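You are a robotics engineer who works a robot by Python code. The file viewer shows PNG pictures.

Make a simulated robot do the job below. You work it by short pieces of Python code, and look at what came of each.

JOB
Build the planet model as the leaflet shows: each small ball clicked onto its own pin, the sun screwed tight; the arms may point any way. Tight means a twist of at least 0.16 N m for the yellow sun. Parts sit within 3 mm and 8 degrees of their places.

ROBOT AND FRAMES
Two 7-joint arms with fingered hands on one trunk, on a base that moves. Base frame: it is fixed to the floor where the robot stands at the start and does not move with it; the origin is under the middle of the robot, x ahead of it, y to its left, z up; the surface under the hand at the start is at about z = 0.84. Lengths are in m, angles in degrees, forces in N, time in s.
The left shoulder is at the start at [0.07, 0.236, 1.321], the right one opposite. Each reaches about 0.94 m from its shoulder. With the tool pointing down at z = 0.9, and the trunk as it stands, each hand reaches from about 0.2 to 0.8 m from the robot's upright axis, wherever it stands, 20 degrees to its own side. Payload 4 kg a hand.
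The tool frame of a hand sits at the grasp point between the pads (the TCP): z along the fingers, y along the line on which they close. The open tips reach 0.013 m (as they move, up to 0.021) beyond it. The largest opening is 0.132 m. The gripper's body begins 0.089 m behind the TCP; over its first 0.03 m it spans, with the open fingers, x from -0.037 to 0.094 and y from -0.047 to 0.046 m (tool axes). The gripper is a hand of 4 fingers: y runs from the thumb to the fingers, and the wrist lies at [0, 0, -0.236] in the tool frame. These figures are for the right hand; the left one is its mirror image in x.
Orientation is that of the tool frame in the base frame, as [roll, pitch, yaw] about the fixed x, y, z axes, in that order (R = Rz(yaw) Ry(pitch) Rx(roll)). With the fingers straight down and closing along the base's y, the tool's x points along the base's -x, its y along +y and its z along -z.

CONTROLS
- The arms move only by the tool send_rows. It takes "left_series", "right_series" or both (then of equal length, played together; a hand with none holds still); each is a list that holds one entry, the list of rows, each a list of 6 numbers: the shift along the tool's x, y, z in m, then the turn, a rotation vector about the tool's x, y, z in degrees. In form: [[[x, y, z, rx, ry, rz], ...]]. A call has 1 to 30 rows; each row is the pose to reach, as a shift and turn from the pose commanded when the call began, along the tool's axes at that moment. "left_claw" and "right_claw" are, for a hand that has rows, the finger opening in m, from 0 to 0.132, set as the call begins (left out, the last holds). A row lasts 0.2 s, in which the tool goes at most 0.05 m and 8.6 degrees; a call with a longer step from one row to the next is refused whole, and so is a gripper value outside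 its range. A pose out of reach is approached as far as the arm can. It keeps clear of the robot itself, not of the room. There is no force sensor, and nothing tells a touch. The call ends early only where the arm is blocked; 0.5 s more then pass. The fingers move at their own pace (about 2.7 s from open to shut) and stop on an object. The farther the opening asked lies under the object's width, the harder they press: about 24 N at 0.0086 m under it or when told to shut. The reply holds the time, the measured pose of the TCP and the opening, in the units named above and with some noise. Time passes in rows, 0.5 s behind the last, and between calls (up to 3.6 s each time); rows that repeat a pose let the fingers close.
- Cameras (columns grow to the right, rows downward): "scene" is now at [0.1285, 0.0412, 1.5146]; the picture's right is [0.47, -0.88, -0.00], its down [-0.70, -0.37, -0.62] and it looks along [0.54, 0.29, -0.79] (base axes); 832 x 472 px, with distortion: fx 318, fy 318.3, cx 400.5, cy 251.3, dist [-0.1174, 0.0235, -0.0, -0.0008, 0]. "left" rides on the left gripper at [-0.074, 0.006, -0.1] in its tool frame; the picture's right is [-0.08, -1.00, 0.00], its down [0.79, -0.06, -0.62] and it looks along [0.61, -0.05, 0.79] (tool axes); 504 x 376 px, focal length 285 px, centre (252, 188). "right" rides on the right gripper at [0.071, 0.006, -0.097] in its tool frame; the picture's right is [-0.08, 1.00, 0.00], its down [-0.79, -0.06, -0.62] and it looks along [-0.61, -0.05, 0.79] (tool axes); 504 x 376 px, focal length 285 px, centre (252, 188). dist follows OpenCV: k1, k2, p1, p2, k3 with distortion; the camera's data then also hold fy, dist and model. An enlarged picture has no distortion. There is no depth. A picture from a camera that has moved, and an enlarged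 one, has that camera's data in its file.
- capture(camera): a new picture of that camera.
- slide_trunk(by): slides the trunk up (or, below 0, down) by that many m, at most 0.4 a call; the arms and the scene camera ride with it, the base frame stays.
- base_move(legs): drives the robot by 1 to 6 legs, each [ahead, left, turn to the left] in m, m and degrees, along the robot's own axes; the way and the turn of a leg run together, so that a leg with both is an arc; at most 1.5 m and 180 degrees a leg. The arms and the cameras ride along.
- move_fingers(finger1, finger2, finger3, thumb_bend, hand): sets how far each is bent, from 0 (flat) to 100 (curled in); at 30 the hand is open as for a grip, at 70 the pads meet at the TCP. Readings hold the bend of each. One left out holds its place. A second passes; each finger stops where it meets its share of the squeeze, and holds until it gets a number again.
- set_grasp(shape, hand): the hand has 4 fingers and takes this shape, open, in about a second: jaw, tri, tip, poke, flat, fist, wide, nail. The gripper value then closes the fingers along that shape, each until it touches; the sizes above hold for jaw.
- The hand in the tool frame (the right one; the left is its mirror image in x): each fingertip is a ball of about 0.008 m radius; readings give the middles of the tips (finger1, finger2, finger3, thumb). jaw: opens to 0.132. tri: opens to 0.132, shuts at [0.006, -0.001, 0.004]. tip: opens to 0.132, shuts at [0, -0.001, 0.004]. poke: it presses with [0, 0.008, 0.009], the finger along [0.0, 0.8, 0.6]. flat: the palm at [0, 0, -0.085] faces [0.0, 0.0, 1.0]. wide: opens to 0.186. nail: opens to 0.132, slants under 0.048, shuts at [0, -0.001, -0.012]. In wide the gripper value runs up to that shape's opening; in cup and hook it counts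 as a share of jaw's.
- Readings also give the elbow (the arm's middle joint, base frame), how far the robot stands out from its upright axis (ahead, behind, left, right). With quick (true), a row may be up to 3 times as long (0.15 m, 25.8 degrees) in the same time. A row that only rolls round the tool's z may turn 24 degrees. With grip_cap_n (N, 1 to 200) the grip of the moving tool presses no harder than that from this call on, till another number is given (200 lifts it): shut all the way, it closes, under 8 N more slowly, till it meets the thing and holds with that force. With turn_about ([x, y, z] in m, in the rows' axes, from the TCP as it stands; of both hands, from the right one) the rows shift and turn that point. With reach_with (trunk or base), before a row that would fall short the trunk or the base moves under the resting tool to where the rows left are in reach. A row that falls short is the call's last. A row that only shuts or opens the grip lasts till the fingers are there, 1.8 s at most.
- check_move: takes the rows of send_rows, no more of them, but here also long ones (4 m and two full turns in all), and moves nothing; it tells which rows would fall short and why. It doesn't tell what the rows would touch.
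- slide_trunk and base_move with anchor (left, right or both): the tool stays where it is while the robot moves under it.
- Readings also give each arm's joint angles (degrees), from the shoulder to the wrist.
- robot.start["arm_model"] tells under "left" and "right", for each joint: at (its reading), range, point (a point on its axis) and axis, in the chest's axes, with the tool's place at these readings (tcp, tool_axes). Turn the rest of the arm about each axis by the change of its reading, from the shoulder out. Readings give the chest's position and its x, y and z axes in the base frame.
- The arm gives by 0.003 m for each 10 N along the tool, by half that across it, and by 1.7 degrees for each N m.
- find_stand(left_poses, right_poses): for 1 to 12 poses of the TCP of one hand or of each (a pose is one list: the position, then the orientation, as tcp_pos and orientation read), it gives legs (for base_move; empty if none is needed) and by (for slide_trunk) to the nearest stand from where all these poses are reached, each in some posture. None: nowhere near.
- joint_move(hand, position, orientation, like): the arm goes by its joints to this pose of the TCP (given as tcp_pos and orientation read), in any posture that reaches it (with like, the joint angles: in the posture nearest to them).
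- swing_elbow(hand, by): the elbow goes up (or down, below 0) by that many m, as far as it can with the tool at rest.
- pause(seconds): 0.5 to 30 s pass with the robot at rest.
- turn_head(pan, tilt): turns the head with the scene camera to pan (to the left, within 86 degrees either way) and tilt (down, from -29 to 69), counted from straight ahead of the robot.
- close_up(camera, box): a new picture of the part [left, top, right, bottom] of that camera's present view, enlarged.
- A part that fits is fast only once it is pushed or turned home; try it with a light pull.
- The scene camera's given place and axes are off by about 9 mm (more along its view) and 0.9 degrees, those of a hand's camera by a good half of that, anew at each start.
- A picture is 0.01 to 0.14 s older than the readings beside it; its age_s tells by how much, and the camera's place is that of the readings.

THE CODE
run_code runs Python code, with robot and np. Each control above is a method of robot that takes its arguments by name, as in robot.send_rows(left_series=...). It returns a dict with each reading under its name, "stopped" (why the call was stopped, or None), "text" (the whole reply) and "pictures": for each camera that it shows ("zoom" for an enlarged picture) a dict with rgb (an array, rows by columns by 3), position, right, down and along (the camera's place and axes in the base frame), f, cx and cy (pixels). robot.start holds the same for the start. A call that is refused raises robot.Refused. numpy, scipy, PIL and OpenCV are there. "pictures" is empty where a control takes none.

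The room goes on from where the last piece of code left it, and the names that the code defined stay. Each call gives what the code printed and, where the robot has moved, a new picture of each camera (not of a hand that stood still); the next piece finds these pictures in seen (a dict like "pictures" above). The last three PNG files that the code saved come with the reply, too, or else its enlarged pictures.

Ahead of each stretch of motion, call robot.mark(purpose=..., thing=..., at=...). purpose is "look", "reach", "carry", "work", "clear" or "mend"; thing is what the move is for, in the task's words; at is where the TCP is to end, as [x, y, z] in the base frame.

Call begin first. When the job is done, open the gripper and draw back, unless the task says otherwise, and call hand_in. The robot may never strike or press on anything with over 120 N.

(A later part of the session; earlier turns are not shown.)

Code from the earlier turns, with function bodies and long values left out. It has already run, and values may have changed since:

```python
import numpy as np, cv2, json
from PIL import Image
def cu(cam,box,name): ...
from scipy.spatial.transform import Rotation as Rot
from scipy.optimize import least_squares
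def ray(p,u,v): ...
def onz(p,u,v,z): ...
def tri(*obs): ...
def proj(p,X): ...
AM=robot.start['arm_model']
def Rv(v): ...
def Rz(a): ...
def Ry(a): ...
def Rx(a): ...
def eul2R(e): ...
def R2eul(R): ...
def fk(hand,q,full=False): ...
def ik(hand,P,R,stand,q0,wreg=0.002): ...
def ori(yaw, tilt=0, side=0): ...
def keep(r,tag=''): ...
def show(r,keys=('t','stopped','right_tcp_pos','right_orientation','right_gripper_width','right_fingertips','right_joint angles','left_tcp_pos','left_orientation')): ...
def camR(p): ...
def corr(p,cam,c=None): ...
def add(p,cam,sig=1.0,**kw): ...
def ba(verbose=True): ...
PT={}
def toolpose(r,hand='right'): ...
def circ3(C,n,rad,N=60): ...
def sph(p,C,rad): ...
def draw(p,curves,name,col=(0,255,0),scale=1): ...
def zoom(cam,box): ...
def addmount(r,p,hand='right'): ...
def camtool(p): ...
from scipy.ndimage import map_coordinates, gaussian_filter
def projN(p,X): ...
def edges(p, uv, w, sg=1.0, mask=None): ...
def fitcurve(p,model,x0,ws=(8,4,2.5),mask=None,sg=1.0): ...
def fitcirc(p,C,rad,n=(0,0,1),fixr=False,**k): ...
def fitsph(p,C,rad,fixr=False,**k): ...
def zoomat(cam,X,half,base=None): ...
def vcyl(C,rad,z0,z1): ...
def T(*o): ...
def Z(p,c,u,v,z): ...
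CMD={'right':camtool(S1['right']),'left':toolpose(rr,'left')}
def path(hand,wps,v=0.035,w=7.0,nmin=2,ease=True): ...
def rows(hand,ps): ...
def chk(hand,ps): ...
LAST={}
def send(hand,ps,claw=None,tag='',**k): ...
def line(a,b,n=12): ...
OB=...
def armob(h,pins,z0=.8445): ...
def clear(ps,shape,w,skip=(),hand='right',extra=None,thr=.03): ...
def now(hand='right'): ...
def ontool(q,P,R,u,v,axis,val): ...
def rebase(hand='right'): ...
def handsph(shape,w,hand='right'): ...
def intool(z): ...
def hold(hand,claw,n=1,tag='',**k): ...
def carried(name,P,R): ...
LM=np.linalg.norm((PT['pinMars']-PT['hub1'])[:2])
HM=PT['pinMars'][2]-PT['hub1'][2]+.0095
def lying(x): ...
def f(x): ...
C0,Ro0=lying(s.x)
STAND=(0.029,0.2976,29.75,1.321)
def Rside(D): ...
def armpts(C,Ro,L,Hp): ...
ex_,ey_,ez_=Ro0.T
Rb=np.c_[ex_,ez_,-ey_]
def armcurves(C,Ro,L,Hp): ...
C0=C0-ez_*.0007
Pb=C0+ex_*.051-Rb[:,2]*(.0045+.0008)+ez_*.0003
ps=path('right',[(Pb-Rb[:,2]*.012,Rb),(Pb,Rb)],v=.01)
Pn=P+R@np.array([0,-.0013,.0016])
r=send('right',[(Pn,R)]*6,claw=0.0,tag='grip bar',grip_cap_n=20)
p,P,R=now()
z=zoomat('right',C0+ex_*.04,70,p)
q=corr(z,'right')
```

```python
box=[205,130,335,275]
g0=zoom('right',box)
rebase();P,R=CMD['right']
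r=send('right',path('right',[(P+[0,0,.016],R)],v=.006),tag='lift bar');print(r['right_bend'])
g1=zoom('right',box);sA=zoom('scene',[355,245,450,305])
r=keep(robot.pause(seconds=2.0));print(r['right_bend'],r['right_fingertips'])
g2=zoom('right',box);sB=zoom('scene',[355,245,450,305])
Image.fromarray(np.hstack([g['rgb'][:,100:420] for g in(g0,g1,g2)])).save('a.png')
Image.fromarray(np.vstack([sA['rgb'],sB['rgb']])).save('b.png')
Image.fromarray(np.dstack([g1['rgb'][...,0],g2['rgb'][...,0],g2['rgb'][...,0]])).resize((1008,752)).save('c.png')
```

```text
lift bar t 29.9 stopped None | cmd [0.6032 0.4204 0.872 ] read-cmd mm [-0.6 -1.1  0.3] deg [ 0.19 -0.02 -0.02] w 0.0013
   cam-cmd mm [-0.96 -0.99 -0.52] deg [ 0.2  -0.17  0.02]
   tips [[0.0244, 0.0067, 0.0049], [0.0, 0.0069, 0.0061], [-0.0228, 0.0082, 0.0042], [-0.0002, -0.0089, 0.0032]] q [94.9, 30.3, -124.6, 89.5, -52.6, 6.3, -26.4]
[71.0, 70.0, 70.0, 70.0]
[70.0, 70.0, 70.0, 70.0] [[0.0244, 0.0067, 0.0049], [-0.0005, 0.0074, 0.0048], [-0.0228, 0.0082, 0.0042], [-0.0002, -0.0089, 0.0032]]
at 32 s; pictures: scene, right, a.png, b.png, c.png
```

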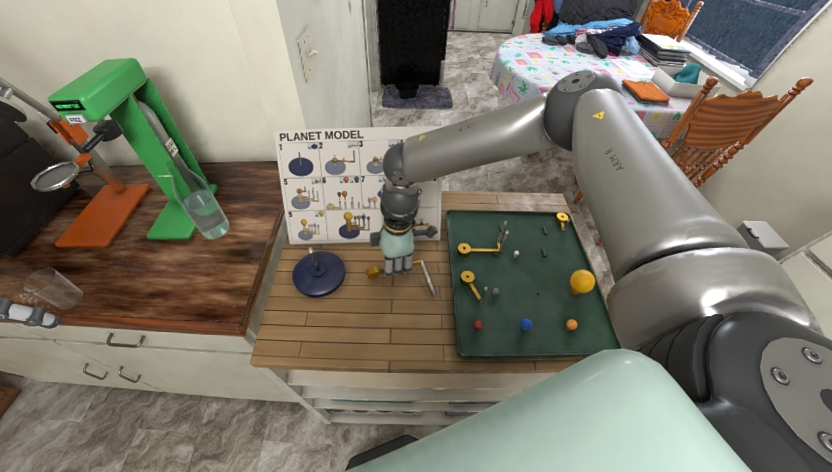

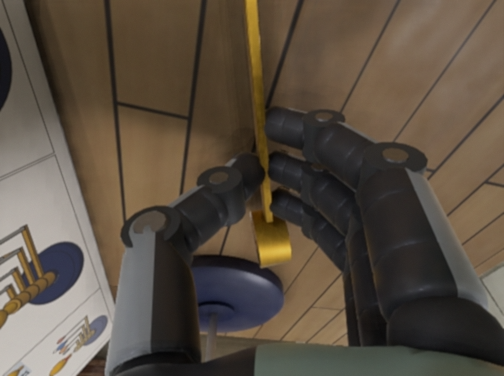

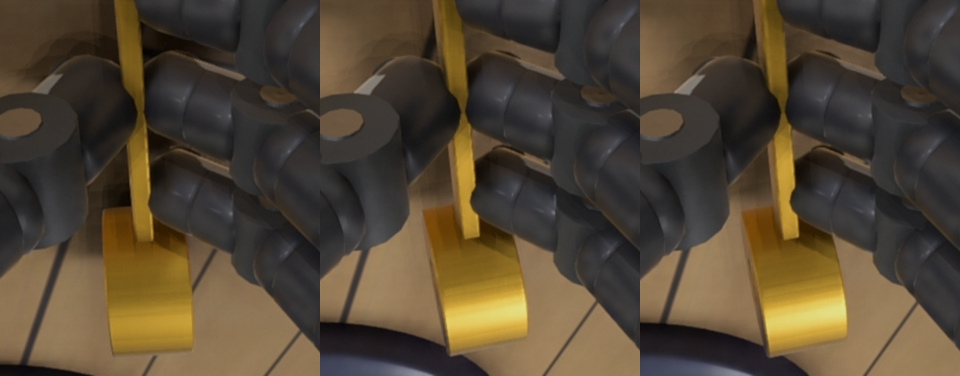

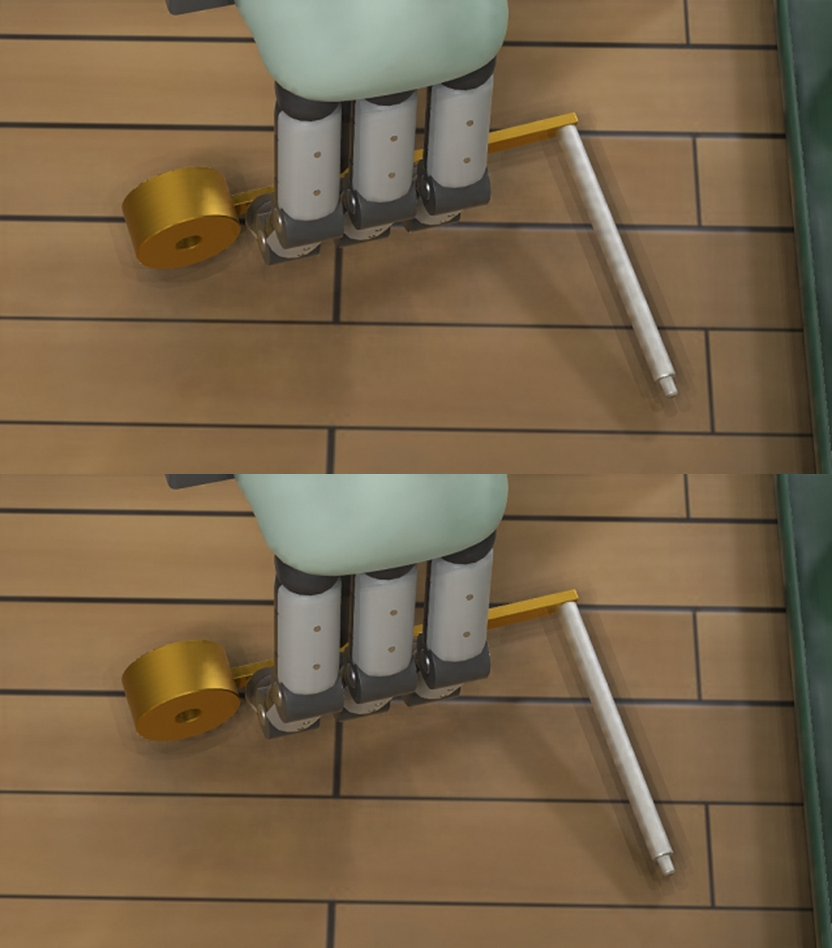

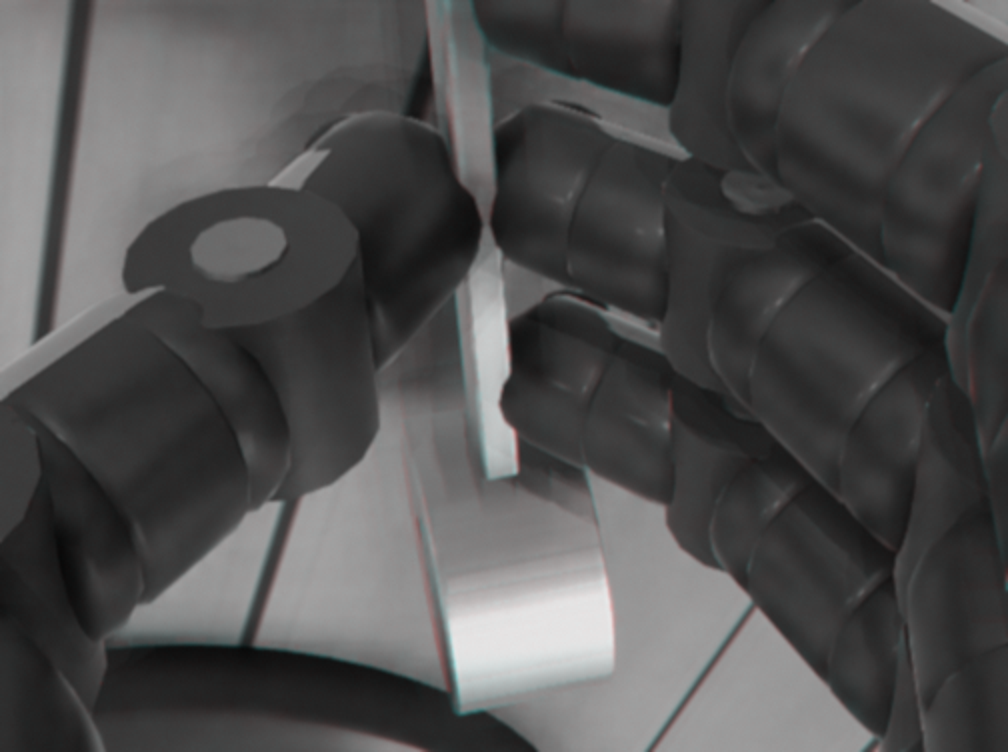

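```python
def cylsil(q,A,B,rad,n=14):
    ax=(B-A)/np.linalg.norm(B-A);d=A-q['position'];d=d-ax*(d@ax);D=np.linalg.norm(d);d/=D;s=np.cross(ax,d)
    return [line(A-d*rad*rad/D+sg*s*rad*np.sqrt(1-rad*rad/D/D),B-d*rad*rad/D+sg*s*rad*np.sqrt(1-rad*rad/D/D),n) for sg in(-1,1)]
def arc(C,ax,ref,rad,a0,a1,n):
    u=ref-ax*(ref@ax);u/=np.linalg.norm(u);v=np.cross(ax,u)
    return np.array([C+rad*(np.cos(t)*u+np.sin(t)*v) for t in np.radians(np.linspace(a0,a1,n))])
def armmodel(q,C,Ro,L,Hp,post=True,hole=True):
    ex,ey,ez=Ro.T;v=q['position']-C;h=v@ez;sg=1 if h>0 else -1;cs=[]
    face=abs(h)>.02
    if face:
        cs.append(arc(C+sg*ez*.009,ez,v,.0166,100,260,24));cs.append(arc(C+sg*ez*.0087,ez,v,.0169,-70,70,20))
        cs.append(arc(C-sg*ez*.0086,ez,v,.0169,-70,70,20))
        if hole: cs.append(arc(C+sg*ez*.009,ez,v,.0044,-90,90,14))
    else:
        for s_ in(-1,1): cs.append(arc(C+s_*ez*.0089,ez,v,.0166,-60,60,20))
    cs+=cylsil(q,C-ez*.007,C+ez*.007,.017,10)
    if post: cs+=cylsil(q,C+ex*L+ez*.008,C+ex*L+ez*(Hp-.008),.0035,20)
    return cs
def fitpose(views,model,C,Ro,pts=(),ws=(10,5,3,2),prior=(.005,.2)):
    x=np.zeros(6)
    pose=lambda x:(C+x[:3],Rv(x[3:])@Ro)
    for w in ws:
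        D=[]
        for q in views:
            for c in model(q,*pose(x)):
                E,n,ok,st=edges(q,projN(q,c),w);D.append((E,n,ok&(st>4)))
        def f(x):
            res=[];i=0;Cx,Rx_=pose(x)
            for q in views:
                for c in model(q,Cx,Rx_):
                    E,n,ok=D[i];i+=1;res.append(((projN(q,c)-E)*n).sum(1)[ok])
            for q,Xo,uv in pts: res+= [(proj(q,Cx+Rx_@np.array(Xo))-uv)]*3
            res.append(x[:3]/prior[0]);res.append(x[3:]/prior[1])
            return np.concatenate(res)
        s=least_squares(f,x,x_scale=[1e-3]*3+[.02]*3,loss='cauchy',f_scale=max(w/4,.7));x=s.x
    r_=f(x);print('fit inl',int((abs(r_)<1.2).sum()),'/',len(r_),'d mm',np.round(x[:3]*1e3,2),'deg',np.round(np.degrees(x[3:]),2))
    return pose(x)
p,P,R=now()
qs=corr(sB,'scene');qh=corr(g2,'right')
mM=lambda q,C,Ro:armmodel(q,C,Ro,LM,HM-.0005)
C1,Ro1=fitpose([qs,qh],mM,C0+[0,0,.015],Rv(ex_*np.radians(9))@Ro0,pts=[(qs,(LM,0,HM-.0005),(670.5,399)),(qs,(0,0,.009),(188,242))])
print(C1,'tip',C1+Ro1@[LM,0,HM],'in tool',R.T@(C1-P),np.degrees(Rot.from_matrix(Rb.T@Ro0).inv().__mul__(Rot.from_matrix(R.T@Ro1)).as_rotvec()))
draw(qs,mM(qs,C1,Ro1),'a');draw(qh,mM(qh,C1,Ro1)+armcurves(C1,Ro1,LM,HM)[3:7],'b',scale=2)
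```

```text
now [0.6023 0.4195 0.8712] cam-cmd mm [-0.89 -0.84 -0.75] deg [ 0.18 -0.16  0.02] age 0.027
Traceback (most recent call last):
  File "code35", line 42, in <module>
    C1,Ro1=fitpose([qs,qh],mM,C0+[0,0,.015],Rv(ex_*np.radians(9))@Ro0,pts=[(qs,(LM,0,HM-.0005),(670.5,399)),(qs,(0,0,.009),(188,242))])
           ~~~~~~~^^^^^^^^^^^^^^^^^^^^^^^^^^^^^^^^^^^^^^^^^^^^^^^^^^^^^^^^^^^^^^^^^^^^^^^^^^^^^^^^^^^^^^^^^^^^^^^^^^^^^^^^^^^^^^^^^^^^^
  File "code35", line 36, in fitpose
    s=least_squares(f,x,x_scale=[1e-3]*3+[.02]*3,loss='cauchy',f_scale=max(w/4,.7));x=s.x
  File "code35", line 32, in f
    E,n,ok=D[i];i+=1;res.append(((projN(q,c)-E)*n).sum(1)[ok])
                                  ~~~~~~~~~~^~
ValueError: operands could not be broadcast together with shapes (24,2) (20,2)
at 32 s; pictures: none, as the robot has not moved
```

```python
def armmodel(q,C,Ro,L,Hp,face=True,post=True,hole=True):
    ex,ey,ez=Ro.T;v=q['position']-C;h=v@ez;sg=1 if h>0 else -1;cs=[]
    if face:
        cs.append(arc(C+sg*ez*.009,ez,v,.0166,100,260,24));cs.append(arc(C+sg*ez*.0087,ez,v,.0169,-70,70,20))
        cs.append(arc(C-sg*ez*.0086,ez,v,.0169,-70,70,20))
        if hole: cs.append(arc(C+sg*ez*.009,ez,v,.0044,-90,90,14))
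    else:
        for s_ in(-1,1): cs.append(arc(C+s_*ez*.0089,ez,v,.0166,-60,60,20))
    cs+=cylsil(q,C-ez*.007,C+ez*.007,.017,10)
    if post: cs+=cylsil(q,C+ex*L+ez*.008,C+ex*L+ez*(Hp-.008),.0035,20)
    return cs
mM=lambda q,C,Ro:armmodel(q,C,Ro,LM,HM-.0005,face=q is qs,post=q is qs)
C1,Ro1=fitpose([qs,qh],mM,C0+[0,0,.015],Rv(ex_*np.radians(9))@Ro0,pts=[(qs,(LM,0,HM-.0005),(670.5,399)),(qs,(0,0,.009),(188,242))])
print(C1,'tip',C1+Ro1@[LM,0,HM],'in tool',R.T@(C1-P),np.degrees(Rot.from_matrix(Rb.T@Ro0).inv().__mul__(Rot.from_matrix(R.T@Ro1)).as_rotvec()))
draw(qs,mM(qs,C1,Ro1),'a');draw(qh,mM(qh,C1,Ro1)+armcurves(C1,Ro1,LM,HM)[3:7],'b',scale=2)
```

```text
fit inl 183 / 194 d mm [-2.16 -1.88 -1.18] deg [-1.45 -0.72  0.86]
[0.5796 0.4646 0.8696] tip [0.5497 0.3061 0.8444] in tool [-0.0501  0.0009  0.0064] [8.8753 0.9669 1.3843]
at 32 s; pictures: a.png, b.png
```

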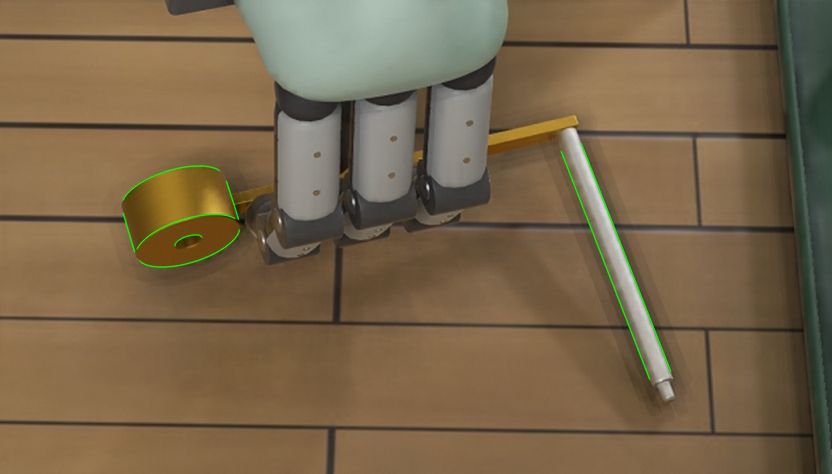

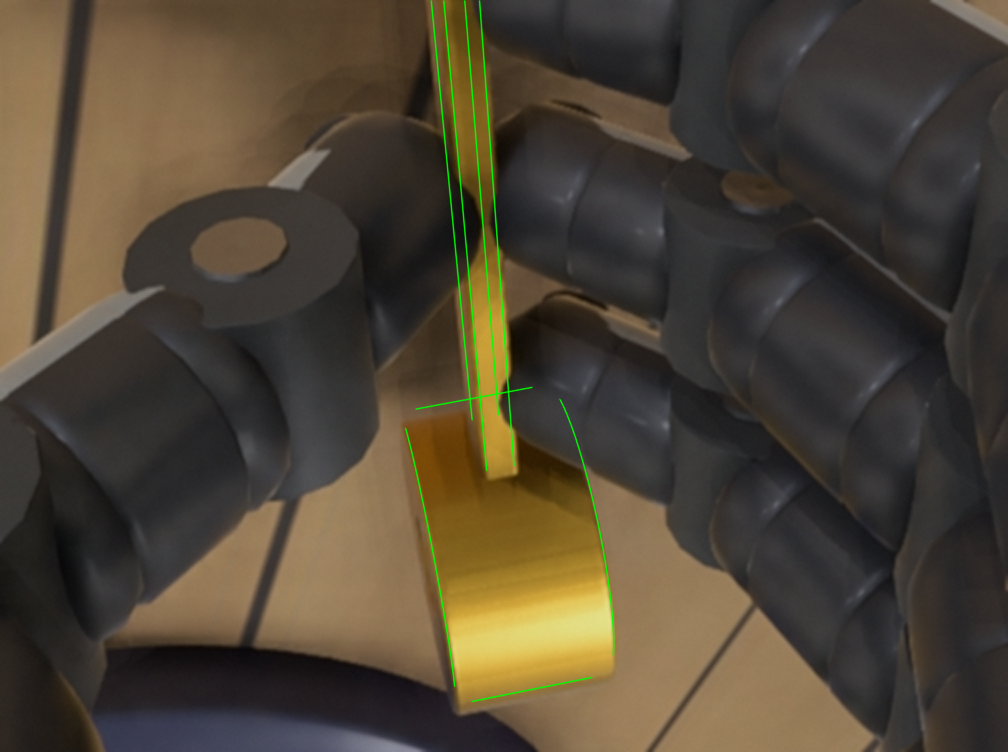

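```python
def chkscene(names=('hub2','hub3')):
    for nm in names:
        z=zoomat('scene',PT[nm],40);q=corr(z,'scene');o=fitcirc(q,PT[nm],.0169,ws=(8,4,2));print(nm,np.round((o[0]-PT[nm])*1e3,2),o[1:],z['age_s'])
chkscene()
def Rbar(az,roll,slope=0):
    # tool frame holding the bar: x along bar azimuth, roll 0 = fingers down, 90 = tool level with thumb below
    return Rz(az)@Ry(slope)@Rx(180-roll)
print(R2eul(Rbar(-64.15,0,5.6)),Rbar(205,90)-Rside(205))
rebase();P,R=CMD['right']
ex=np.c_[(armpts(C1,Ro1,LM,HM)[0]-P)@R];ex=np.c_[ex,np.full(len(ex),.0037)]
wp=[([.575,.425,.895],Rbar(-85,25,4)),([.535,.44,.925],Rbar(-115,55,2))]
ps=path('right',wp,v=.02,w=6.5)
clear(ps,'jaw',.003,skip=('mars',),extra=ex,thr=.08);chk('right',ps)
S=np.vstack([handsph('jaw',.003),ex]);print([round(float(((S[:,:3]@R_.T+P_)[:,2]-S[:,3]).min()),3) for P_,R_ in ps])
qq=np.array(LAST['r']['right_joint angles'])
for P_,R_ in ps[::3]+[ps[-1]]:
    qq,ep,er,mg=ik('right',P_,R_,STAND,qq);pts=[Rz(STAND[2])@x+[STAND[0],STAND[1],STAND[3]] for x in fk('right',qq,True)[2]];print(np.round(qq),round(mg),pts[3],pts[4],pts[5])
```

```text
hub2 [-0.34 -0.18  0.  ] (np.float64(0.016806863082968547), (79, 90, 0.26)) 0.042
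hub3 [-0.32  0.12  0.  ] (np.float64(0.016739895650356378), (79, 90, 0.22)) 0.042
[180.     5.6  -64.15] [[-0.  0. -0.]
 [-0. -0.  0.]
 [ 0.  0.  0.]]
clearances {'leaflet': (0.0662, 13.0, (-0.015, -0.022, -0.24)), 'venus': (0.0749, 0.0, (0.081, 0.074, 0.015))}
14 rows: every row is in reach
right fingertips at the last pose, as now bent (base frame): [[0.518, 0.422, 0.928], [0.528, 0.443, 0.929], [0.537, 0.464, 0.931], [0.538, 0.438, 0.917]]
[0.845, 0.853, 0.862, 0.866, 0.87, 0.874, 0.879, 0.884, 0.888, 0.892, 0.896, 0.9, 0.901, 0.9]
[  88.   32. -112.   86.  -62.    4.  -31.] 22 [0.5514 0.1377 1.2975] [0.6106 0.3898 1.1861] [0.611  0.3957 1.1079]
[  91.   26. -119.   76.  -63.   23.  -24.] 21 [0.5491 0.1718 1.3128] [0.6354 0.4109 1.1908] [0.6454 0.4088 1.113 ]
[  91.   22. -125.   66.  -63.   43.  -17.] 21 [0.5445 0.1977 1.3129] [0.6625 0.4173 1.1814] [0.6807 0.4078 1.1057]
[  89.   25. -124.   63.  -59.   56.   -8.] 23 [0.5471 0.1804 1.2975] [0.684  0.3869 1.1629] [0.7018 0.3799 1.0869]
[  84.   30. -119.   63.  -55.   63.    2.] 28 [0.5485 0.1503 1.2758] [0.6922 0.3518 1.1407] [0.7059 0.3524 1.0635]
[  84.   30. -118.   64.  -55.   63.    4.] 29 [0.5484 0.146  1.2728] [0.6924 0.3473 1.1379] [0.7055 0.3492 1.0605]
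at 32 s; pictures: scene, 115_zoom.png, 117_zoom.png
```

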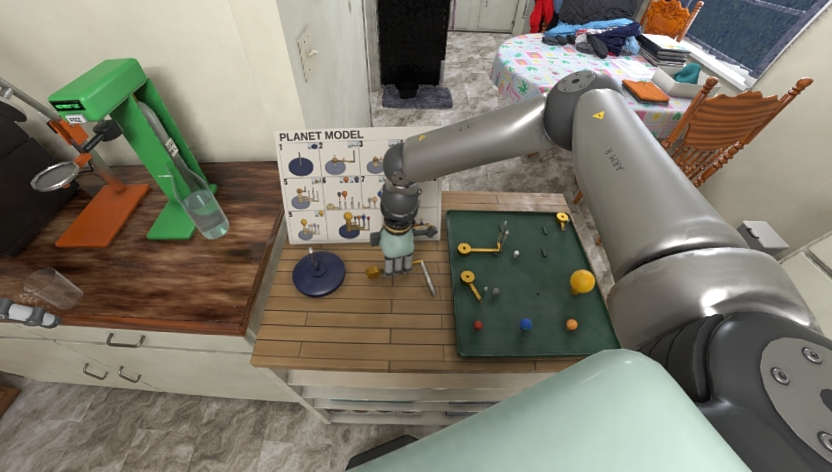

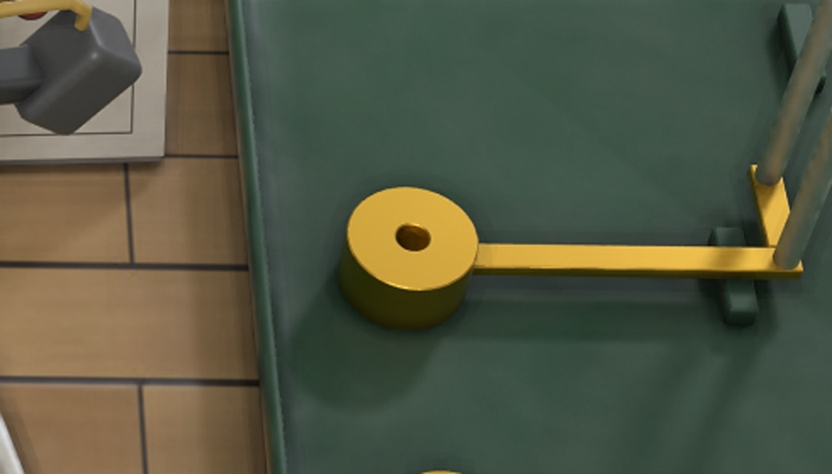

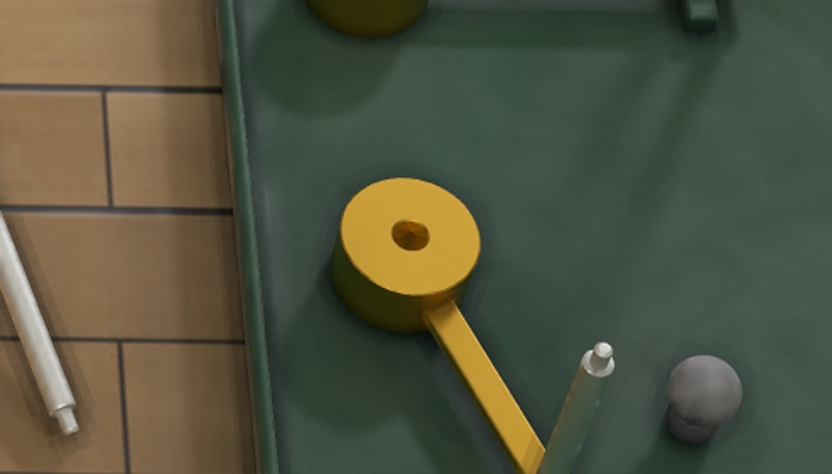

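```python
r=send('right',ps,tag='roll up 1');print(r['right_bend'],r['right_elbow'])
g3=zoom('right',box)
Image.fromarray(np.hstack([g['rgb'][:,100:420] for g in(g2,g3)])).resize((1280,752)).save('a.png')
p,P,R=now()
sC=zoomat('scene',P+[-.02,-.02,.02],70);Image.fromarray(sC['rgb']).save('b.png')
```

```text
roll up 1 t 35.7 stopped None | cmd [0.535 0.44  0.925] read-cmd mm [ 0.6 -0.6  1.5] deg [-0.04 -0.09  0.2 ] w 0.0009
   cam-cmd mm [-0.75 -0.55  1.22] deg [-0.03 -0.17  0.07]
   tips [[0.0244, 0.0067, 0.0049], [-0.0005, 0.0074, 0.0048], [-0.023, 0.0071, 0.0049], [-0.0002, -0.0089, 0.0032]] q [79.3, 30.2, -107.3, 59.4, -69.4, 57.9, -7.3]
[70.0, 70.0, 70.0, 70.0] [0.5494, 0.1547, 1.2559]
now [0.5343 0.4394 0.9262] cam-cmd mm [-0.75 -0.55  1.22] deg [-0.03 -0.17  0.07] age 0.031
at 36 s; pictures: scene, right, a.png, b.png
```

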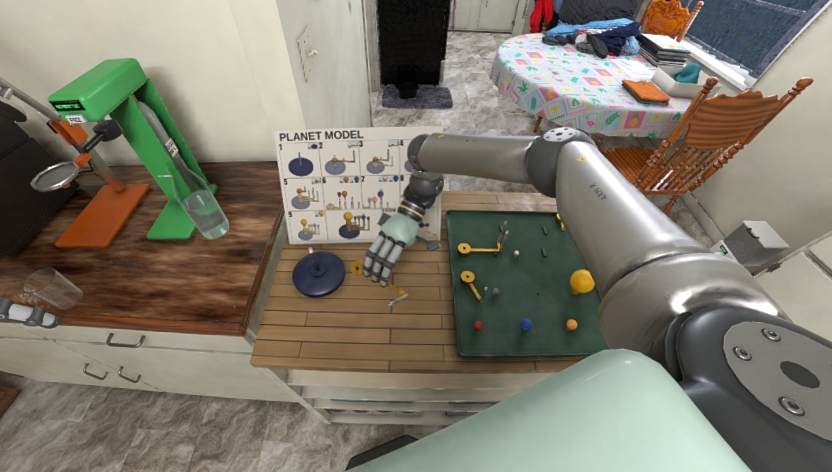

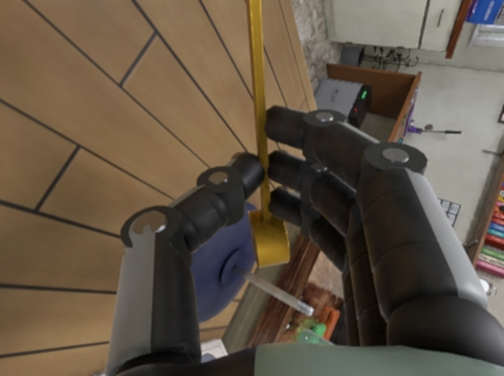

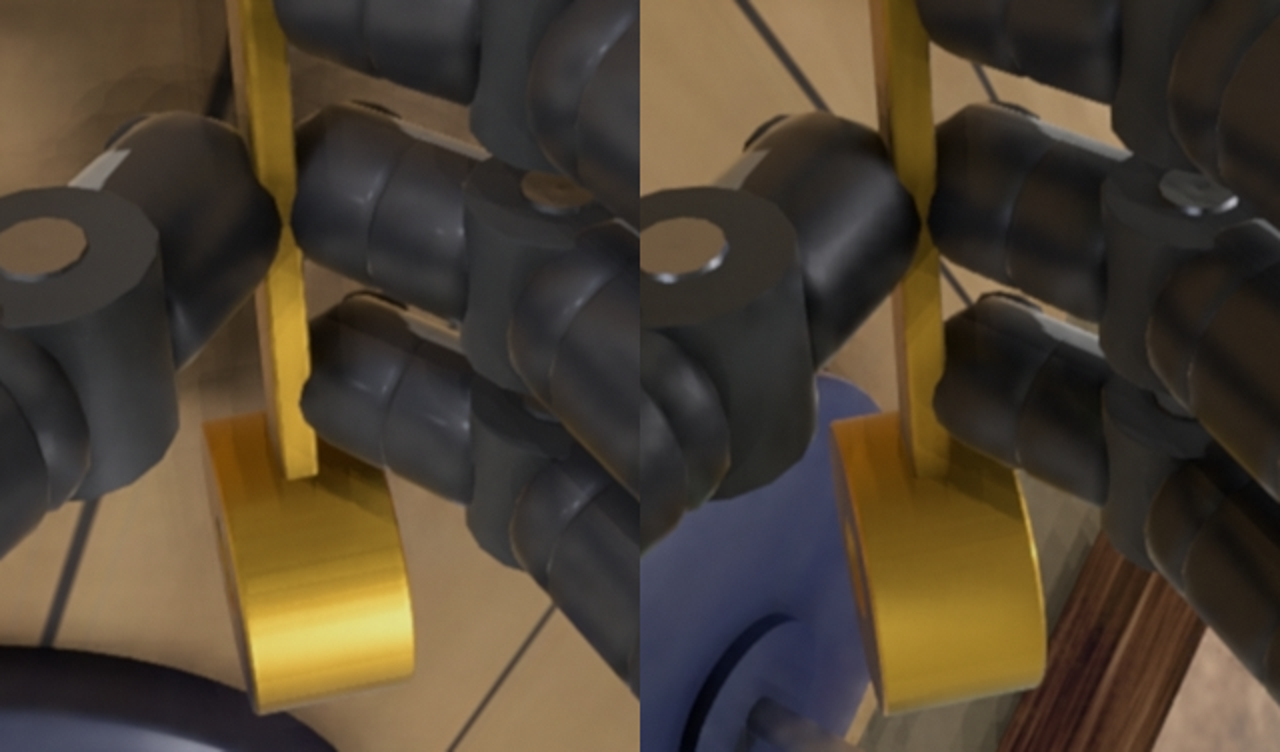

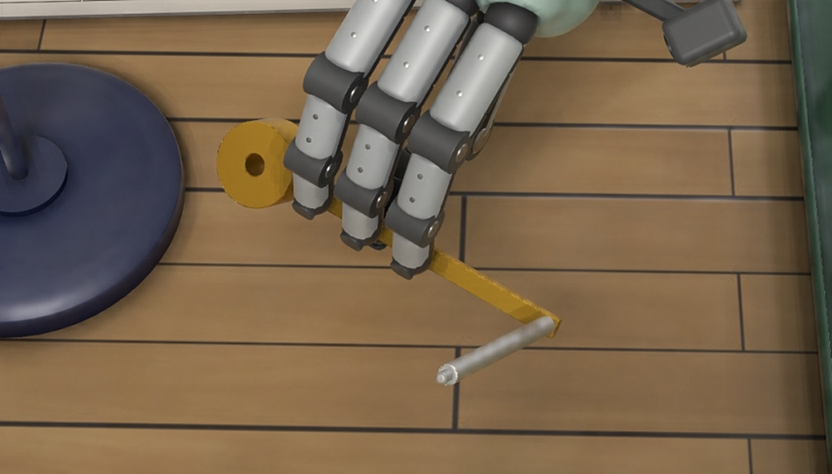

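```python
def chroma(q):
    a=q['rgb'].astype(float);v=np.clip(255*(1-2*(a[...,2]+4)/(a[...,0]+a[...,1]+8)),0,255)
    o=dict(q);o['rgb']=np.dstack([v,v,v])/1.7;return o
qs=corr(sC,'scene');qh=corr(g3,'right')
Cin=np.array([-.0505,.001,.0052]);Rin=Rx(11)@(Rb.T@Ro0)
def hubonly(q,C,Ro):
    ex,ey,ez=Ro.T;v=q['position']-C
    return [arc(C-ez*.0089,ez,v,.0166,110,250,16),arc(C+ez*.0088,ez,v,.0167,-60,20,16)]+cylsil(q,C-ez*.007,C+ez*.0,.017,10)
def mM(q,C,Ro):
    ex,ey,ez=Ro.T
    if q['f']==qs['f']: return [arc(C+ez*.009,ez,-ex,.0168,-100,100,30),arc(C+ez*.009,ez,-ex,.0044,-180,180,20)]
    return hubonly(q,C,Ro)
qsc,qhc=qs,chroma(qh)
C2,Ro2=fitpose([qsc,qhc],mM,P+R@Cin,R@Rin,pts=[(qs,(LM,0,HM-.0005),(441.5,378.5)),(qs,(0,0,.009),(255,164)),(qs,(LM,0,.002),(548,324.5))],ws=(6,4,3))
print('in tool',R.T@(C2-P),np.degrees(Rot.from_matrix(R.T@Ro2@(Rb.T@Ro0).T).as_rotvec()))
draw(qs,mM(qs,C2,Ro2)+armcurves(C2,Ro2,LM,HM)[3:],'a');draw(qh,mM(qh,C2,Ro2)+armcurves(C2,Ro2,LM,HM)[:7],'b',scale=2)
Image.fromarray((qhc['rgb']*1.7).astype(np.uint8)).save('c.png')
```

```text
fit inl 86 / 100 d mm [-0.16 -1.   -0.04] deg [-0.19  1.55  0.4 ]
in tool [-0.0495  0.0008  0.005 ] [9.6604 0.8015 0.3967]
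at 36 s; pictures: a.png, b.png, c.png
```

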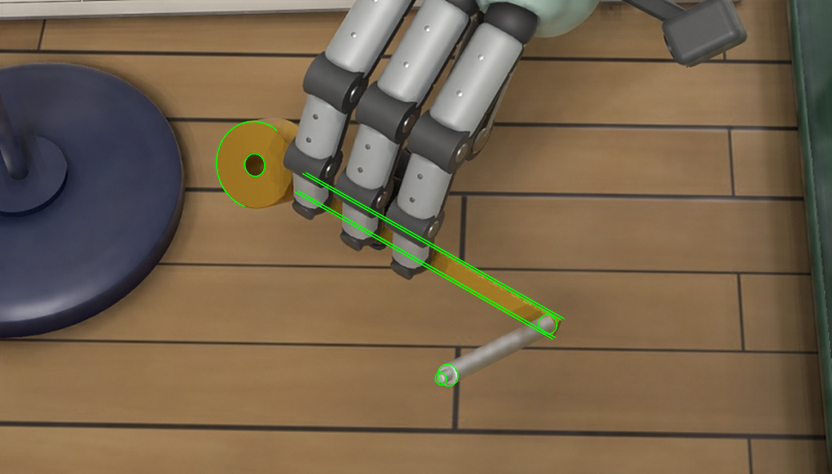

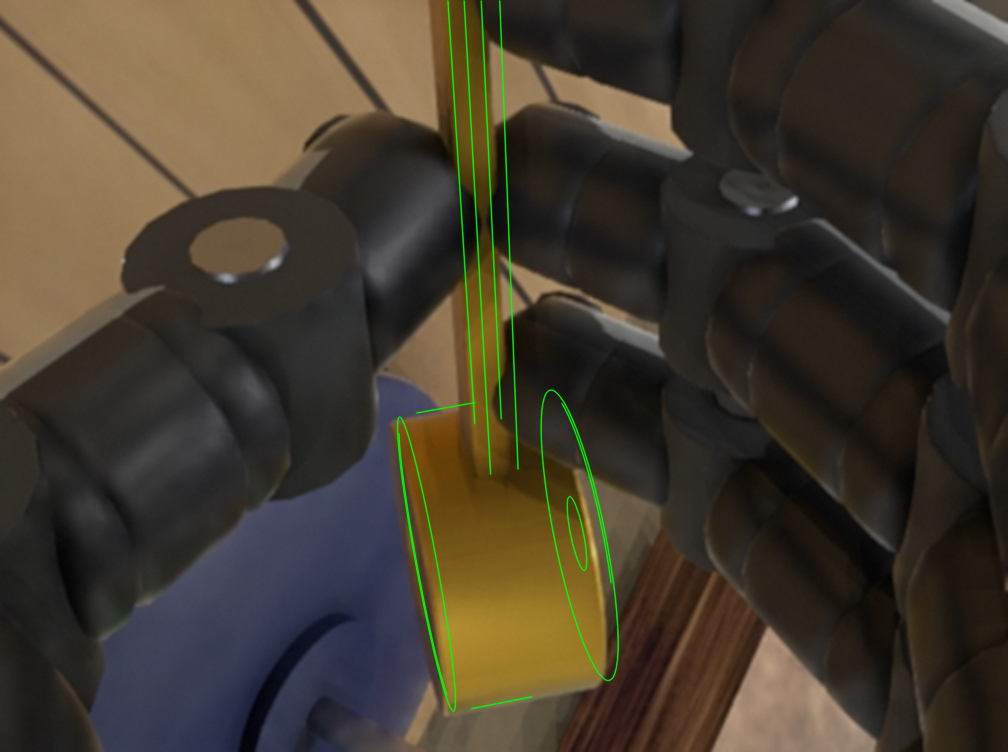

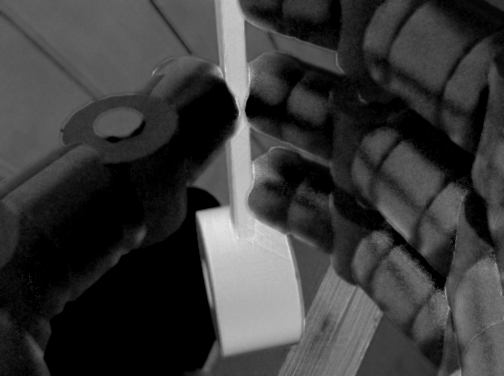

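```python
Cin=np.array([-.0500,-.0001,.0057]);Rin=Rv(np.radians([10,.8,0]))@(Rb.T@Ro0)
def toolfor(C,Ro): 
    R=Ro@Rin.T;return np.array(C)-R@Cin,R
Ct=PT['post']+[0,0,.009+.011];Pt,Rt=toolfor(Ct,Rz(205));print(Pt,R2eul(Rt))
ex=np.c_[armpts(Cin,Rin,LM,HM)[0],np.full(len(armpts(Cin,Rin,LM,HM)[0]),.0037)]
rebase()
robot.mark(purpose='carry',thing='longest arm onto the post',at=[float(x) for x in Pt-[0,0,.03]])
ps=path('right',[([.52,.51,.972],Rbar(-142,86)),(Pt+[0,-.022,.006],Rt),(Pt,Rt)],v=.02,w=6.5)
clear(ps,'jaw',.003,skip=('mars',),extra=ex,thr=.08);chk('right',ps+[(Pt-[0,0,.03],Rt)])
def armclear(ps,hand='right',q0=None,step=3,skip=('mars',)):
    qq=np.array(LAST['r'][hand+'_joint angles']) if q0 is None else q0
    for P_,R_ in ps[::step]+[ps[-1]]:
        m=AM[hand]
        def f(q):
            p_,Q=fk(hand,q);Rc=Rz(STAND[2]);return np.r_[(Rc@(p_+[.005,.0026,0])+[STAND[0],STAND[1],STAND[3]]-P_)*10,Rot.from_matrix((Rc@Q).T@R_).as_rotvec(),(q-qq)*2e-4]
        rg=np.array(m['range'],float);qq=least_squares(f,np.clip(qq,rg[:,0]+.1,rg[:,1]-.1),bounds=(rg[:,0],rg[:,1]),x_scale=30).x
        pts=[Rz(STAND[2])@(x+[.005,.0026,0])+[STAND[0],STAND[1],STAND[3]] for x in fk(hand,qq,True)[2]]
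        S=np.vstack([line(pts[3],pts[4],10),line(pts[4],pts[5],4),line(pts[5],P_-R_[:,2]*.15,3)])
        d={k:round(float((np.linalg.norm(S[:,None]-X[None],axis=2)-r_-.05).min()),3) for k,(X,r_) in OB.items() if k not in skip}
        k=min(d,key=d.get);print(np.round(qq),'elb',np.round(pts[3],2),'j5',np.round(pts[4],3),'j6',np.round(pts[5],3),k,d[k])
armclear(ps+[(Pt-[0,0,.03],Rt)])
```

```text
[0.5311 0.5813 0.9672] [  80.0003   -0.0696 -155.7959]
clearances {'leaflet': (0.0683, 0.0, (-0.015, -0.022, -0.24)), 'post': (0.0135, 12.0, (-0.058, -0.007, 0.016)), 'venus': (0.0793, 10.0, (0.015, -0.022, -0.24))}
15 rows: every row is in reach
right fingertips at the last pose, as now bent (base frame): [[0.51, 0.575, 0.945], [0.531, 0.584, 0.945], [0.552, 0.594, 0.945], [0.53, 0.585, 0.929]]
[  79.   30. -106.   59.  -69.   59.   -7.] elb [0.55 0.15 1.25] j5 [0.706 0.356 1.139] j6 [0.707 0.351 1.061] leaflet 0.072
[ 70.  36. -92.  63. -65.  59.   2.] elb [0.54 0.11 1.22] j5 [0.703 0.319 1.12 ] j6 [0.697 0.331 1.043] leaflet 0.073
[ 55.  39. -73.  67. -58.  58.  13.] elb [0.51 0.08 1.16] j5 [0.685 0.289 1.078] j6 [0.677 0.323 1.007] leaflet 0.074
[ 40.  35. -56.  67. -48.  56.  19.] elb [0.48 0.08 1.1 ] j5 [0.652 0.28  1.018] j6 [0.647 0.332 0.959] leaflet 0.074
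[ 36.  28. -51.  62. -42.  56.  20.] elb [0.45 0.11 1.08] j5 [0.628 0.305 0.98 ] j6 [0.627 0.364 0.928] venus 0.057
[ 38.  25. -57.  54. -40.  61.  18.] elb [0.46 0.13 1.08] j5 [0.628 0.316 0.954] j6 [0.627 0.369 0.896] venus 0.049
at 36 s; pictures: scene
```

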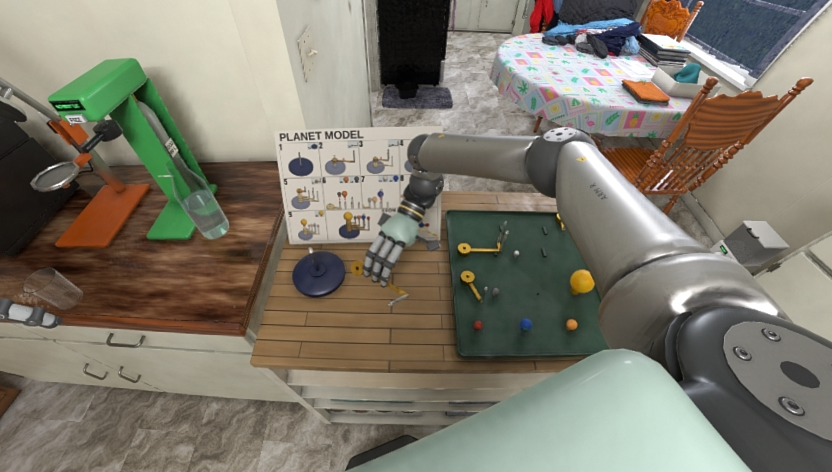

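```python
r=send('right',ps,tag='hover mars');print(r['right_bend'],r['right_elbow'])
p,P,R=now()
zh_=zoomat('right',PT['post']+[0,0,.012],55,p);qh=corr(zh_,'right')
zs_=zoomat('scene',PT['post']+[-.04,-.02,.035],55);qs=corr(zs_,'scene')
postc=lambda q:cylsil(q,PT['post']-[0,0,.04],PT['post']-[0,0,.001],.004)+[circ3(PT['post'],(0,0,1),.0032)]
draw(qh,armcurves(P+R@Cin,R@Rin,LM,HM)[:3]+postc(qh),'a',scale=2)
draw(qs,armcurves(P+R@Cin,R@Rin,LM,HM)+postc(qs),'b',scale=1.5)
```

```text
hover mars t 39.0 stopped None | cmd [0.5311 0.5813 0.9672] read-cmd mm [ 1.5 -0.6 -0.8] deg [-0.28  0.13  0.2 ] w 0.0005
   cam-cmd mm [ 0.83 -0.08 -1.98] deg [-0.21  0.04  0.09]
   tips [[0.0244, 0.0067, 0.0049], [-0.0005, 0.0074, 0.0048], [-0.0228, 0.006, 0.0045], [-0.0002, -0.0089, 0.0032]] q [36.5, 28.3, -52.5, 62.9, -39.9, 55.7, 21.9]
[70.0, 71.0, 71.0, 70.0] [0.4536, 0.1079, 1.0793]
now [0.532  0.5812 0.9652] cam-cmd mm [ 0.83 -0.08 -1.98] deg [-0.21  0.04  0.09] age 0.05
at 39 s; pictures: scene, right, a.png, b.png
```

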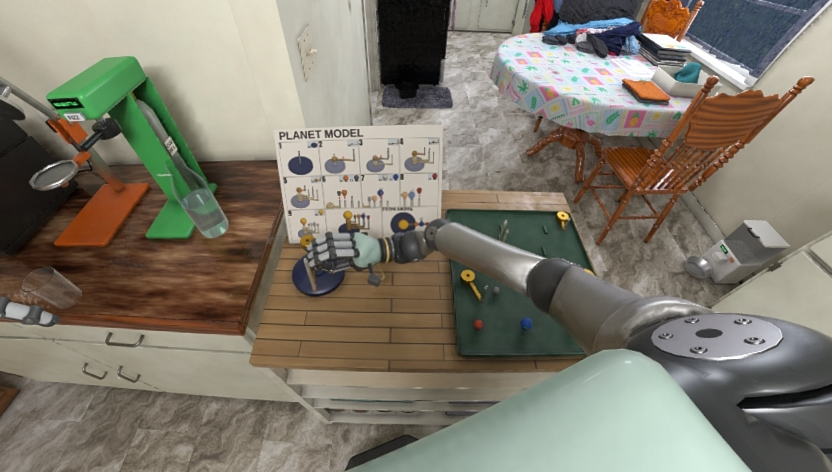

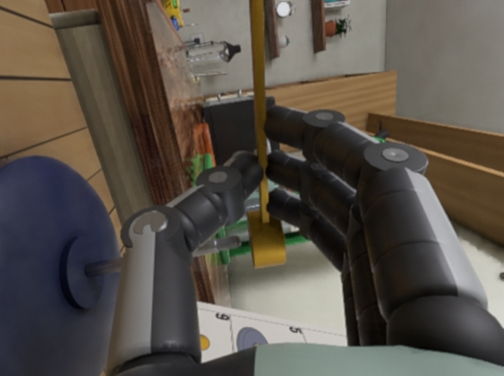

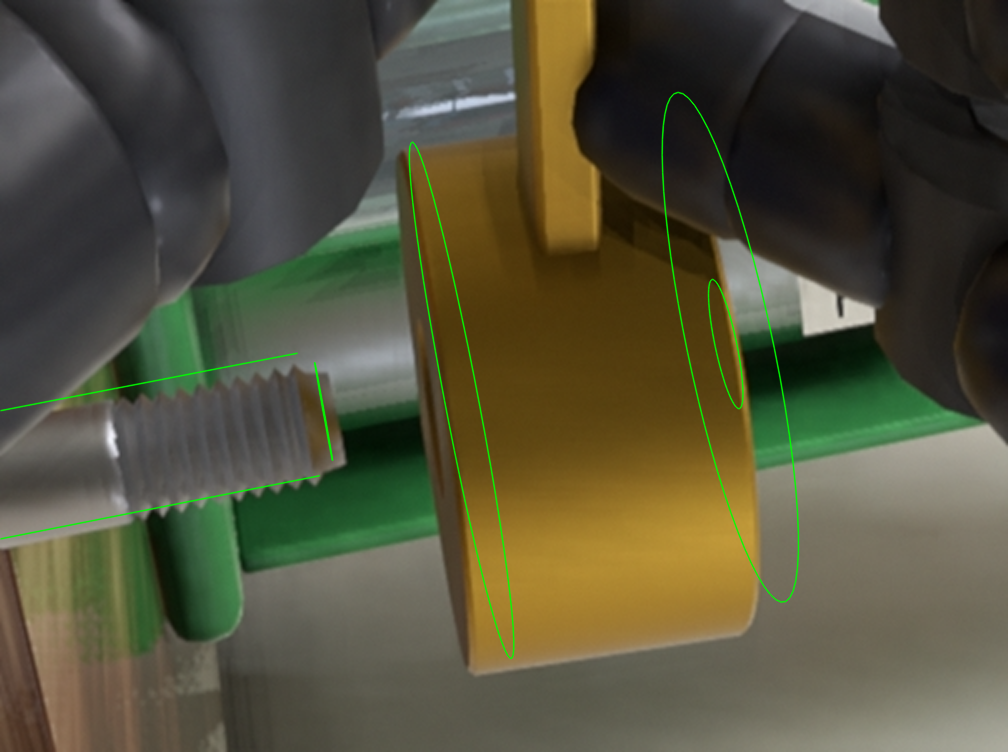

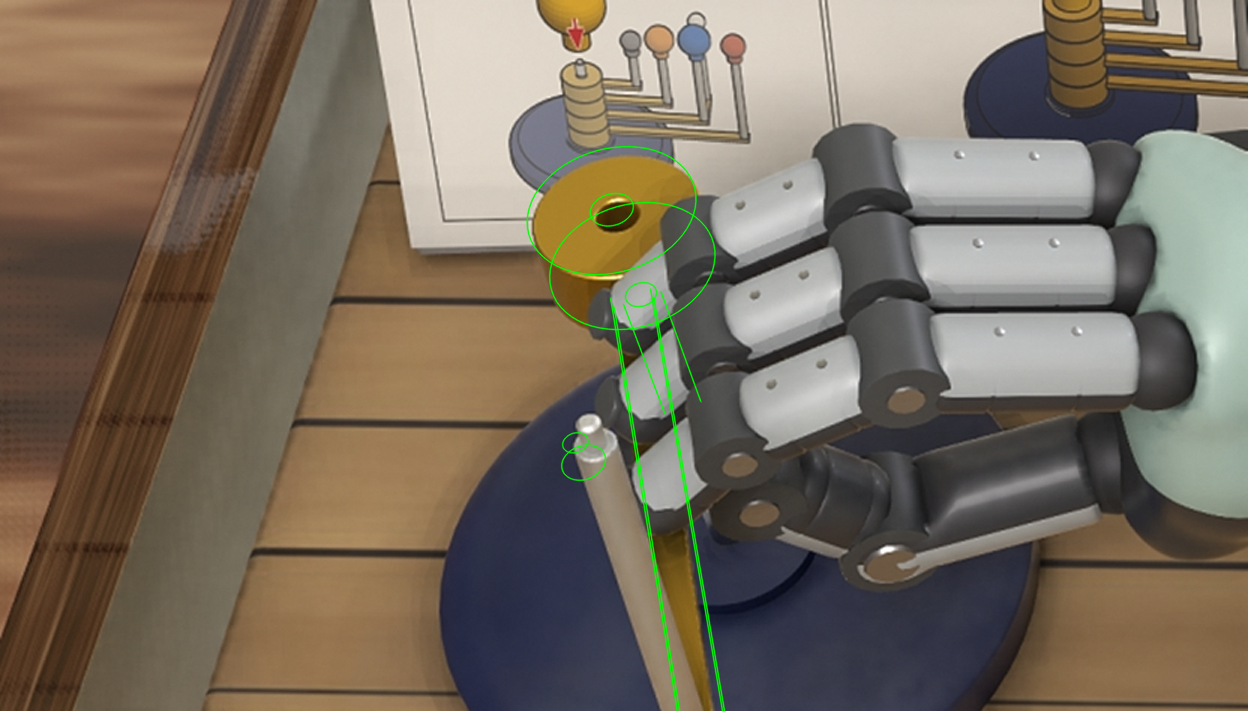

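```python
from scipy.spatial import ConvexHull
zb_=zoomat('right',PT['boss'],60,p);q=corr(zb_,'right')
draw(q,[circ3(PT['boss'],(0,0,1),.02)]+cylsil(q,PT['boss'],PT['post'],.004),'c',scale=2)
add(zh_,'right',1.0,post=(337/2,418/2))
ba(False);print(PT['post'],PT['boss'])
def hullres(q,X,uv):
    H=ConvexHull(projN(q,X));return (np.array(uv)@H.equations[:,:2].T+H.equations[:,2]).max(1)
def hubpts(C,Ro,n=120):
    ez=Ro[:,2];return np.vstack([circ3(C+ez*z,ez,r_,n) for z,r_ in((.009,.0164),(.0084,.017),(-.0084,.017),(-.009,.0164))])
def snap(q,uv,nrm,w=4):
    im=gaussian_filter(q['rgb'].astype(float),(.8,.8,0));out=[]
    for a,n in zip(np.array(uv,float),nrm):
        s=np.arange(-w,w+.01,.2);Q=a+s[:,None]*n
        v=np.stack([map_coordinates(im[...,c],[Q[:,1]-.5,Q[:,0]-.5],order=3) for c in range(3)],-1)
        out.append(Q[np.linalg.norm(np.gradient(v,axis=0),axis=1).argmax()])
    return np.array(out)
def hullnrm(q,X,uv):
    H=ConvexHull(projN(q,X));return H.equations[(np.array(uv)@H.equations[:,:2].T+H.equations[:,2]).argmax(1),:2]
qh=corr(zh_,'right');qs=corr(zs_,'scene')
bh=np.array([(430,149),(470,143),(505,139),(399,190),(403,260),(411,350),(424,460),(440,550),(458,630),(500,671),(600,656),(700,641),(735,636),(757,580),(757,510),(750,420),(738,330),(724,260)])/2
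bs=np.array([(534,225),(541,198),(560,177),(590,162),(625,156),(660,160),(685,174),(540,258),(548,282)])/1.5
def fithub(C,Ro,bh,bs,pts,qh,qs):
    x=np.zeros(6);pose=lambda x:(C+x[:3],Rv(x[3:])@Ro)
    for it in range(3):
        def f(x):
            Cx,Rx_=pose(x);X=hubpts(Cx,Rx_);res=[hullres(qh,X,bh),x[3:]/.2]
            if len(bs): res.append(hullres(qs,X,bs))
            for q,Xo,uv in pts: res.append((proj(q,Cx+Rx_@np.array(Xo))-uv)*1.0)
            return np.concatenate(res)
        s=least_squares(lambda y:f(y-1e-3),x+1e-3,x_scale=[1e-3]*3+[.02]*3,diff_step=1e-3,loss='soft_l1');x=s.x-1e-3
        X=hubpts(*pose(x));bh=snap(qh,bh,hullnrm(qh,X,bh),2)
        if len(bs): bs=snap(qs,bs,hullnrm(qs,X,bs),2)
    print(np.round(s.fun,1));return pose(x)
C3,Ro3=fithub(P+R@Cin,R@Rin,bh,bs,[(qs,(0,0,.009),np.array((616,215))/1.5),(qs,(LM,0,HM-.0005),np.array((588,424))/1.5)],qh,qs)
print('hub',C3,'bottom-post mm',(C3-Ro3[:,2]*.009-PT['post'])*1e3,'axis',Ro3[:,2],'in tool',R.T@(C3-P),np.degrees(Rot.from_matrix(R.T@Ro3@(Rb.T@Ro0).T).as_rotvec()))
draw(qh,armcurves(C3,Ro3,LM,HM)[:7]+postc(qh),'a',scale=2)
draw(qs,armcurves(C3,Ro3,LM,HM)+postc(qs),'b',scale=1.5)
```

```text
scene [ 2.098  -3.165  -7.3496] [-0.3082 -0.2237 -0.1432] sd [1.4 1.2 0.8] [0.08 0.09 0.04]
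right [ -7.0916   2.4579 -16.5312] [-0.379   0.2417  0.4554] sd [0.5 0.3 0.7] [0.05 0.07 0.05]
left [-0.5336 -0.7803 -0.0723] [ 0.0682 -0.0431 -0.0682] sd [2.5 2.4 3.3] [0.3  0.28 0.32]
rms 0.5498984187605447
[0.5748 0.6064 0.9484] [0.5747 0.6065 0.8602]
[ 0.1  0.2 -0.  -0.3  0.5 -0.6  0.5  0.1  0.6  0.1  0.2  0.6  0.6  0.1 -0.5  0.6  0.5  0.4  0.1  0.2 -0.1  0.9  0.6  0.2 -0.3 -0.6 -0.9 -1.2 -2.4  0.8  1.4
 -0.3 -0.1 -0.4]
hub [0.5761 0.6064 0.9636] bottom-post mm [0.8715 0.1849 6.1883] axis [ 0.0411 -0.0204  0.9989] in tool [-0.0506 -0.0022  0.0045] [ 7.7881 -0.1937  1.4651]
at 39 s; pictures: c.png, a.png, b.png
```

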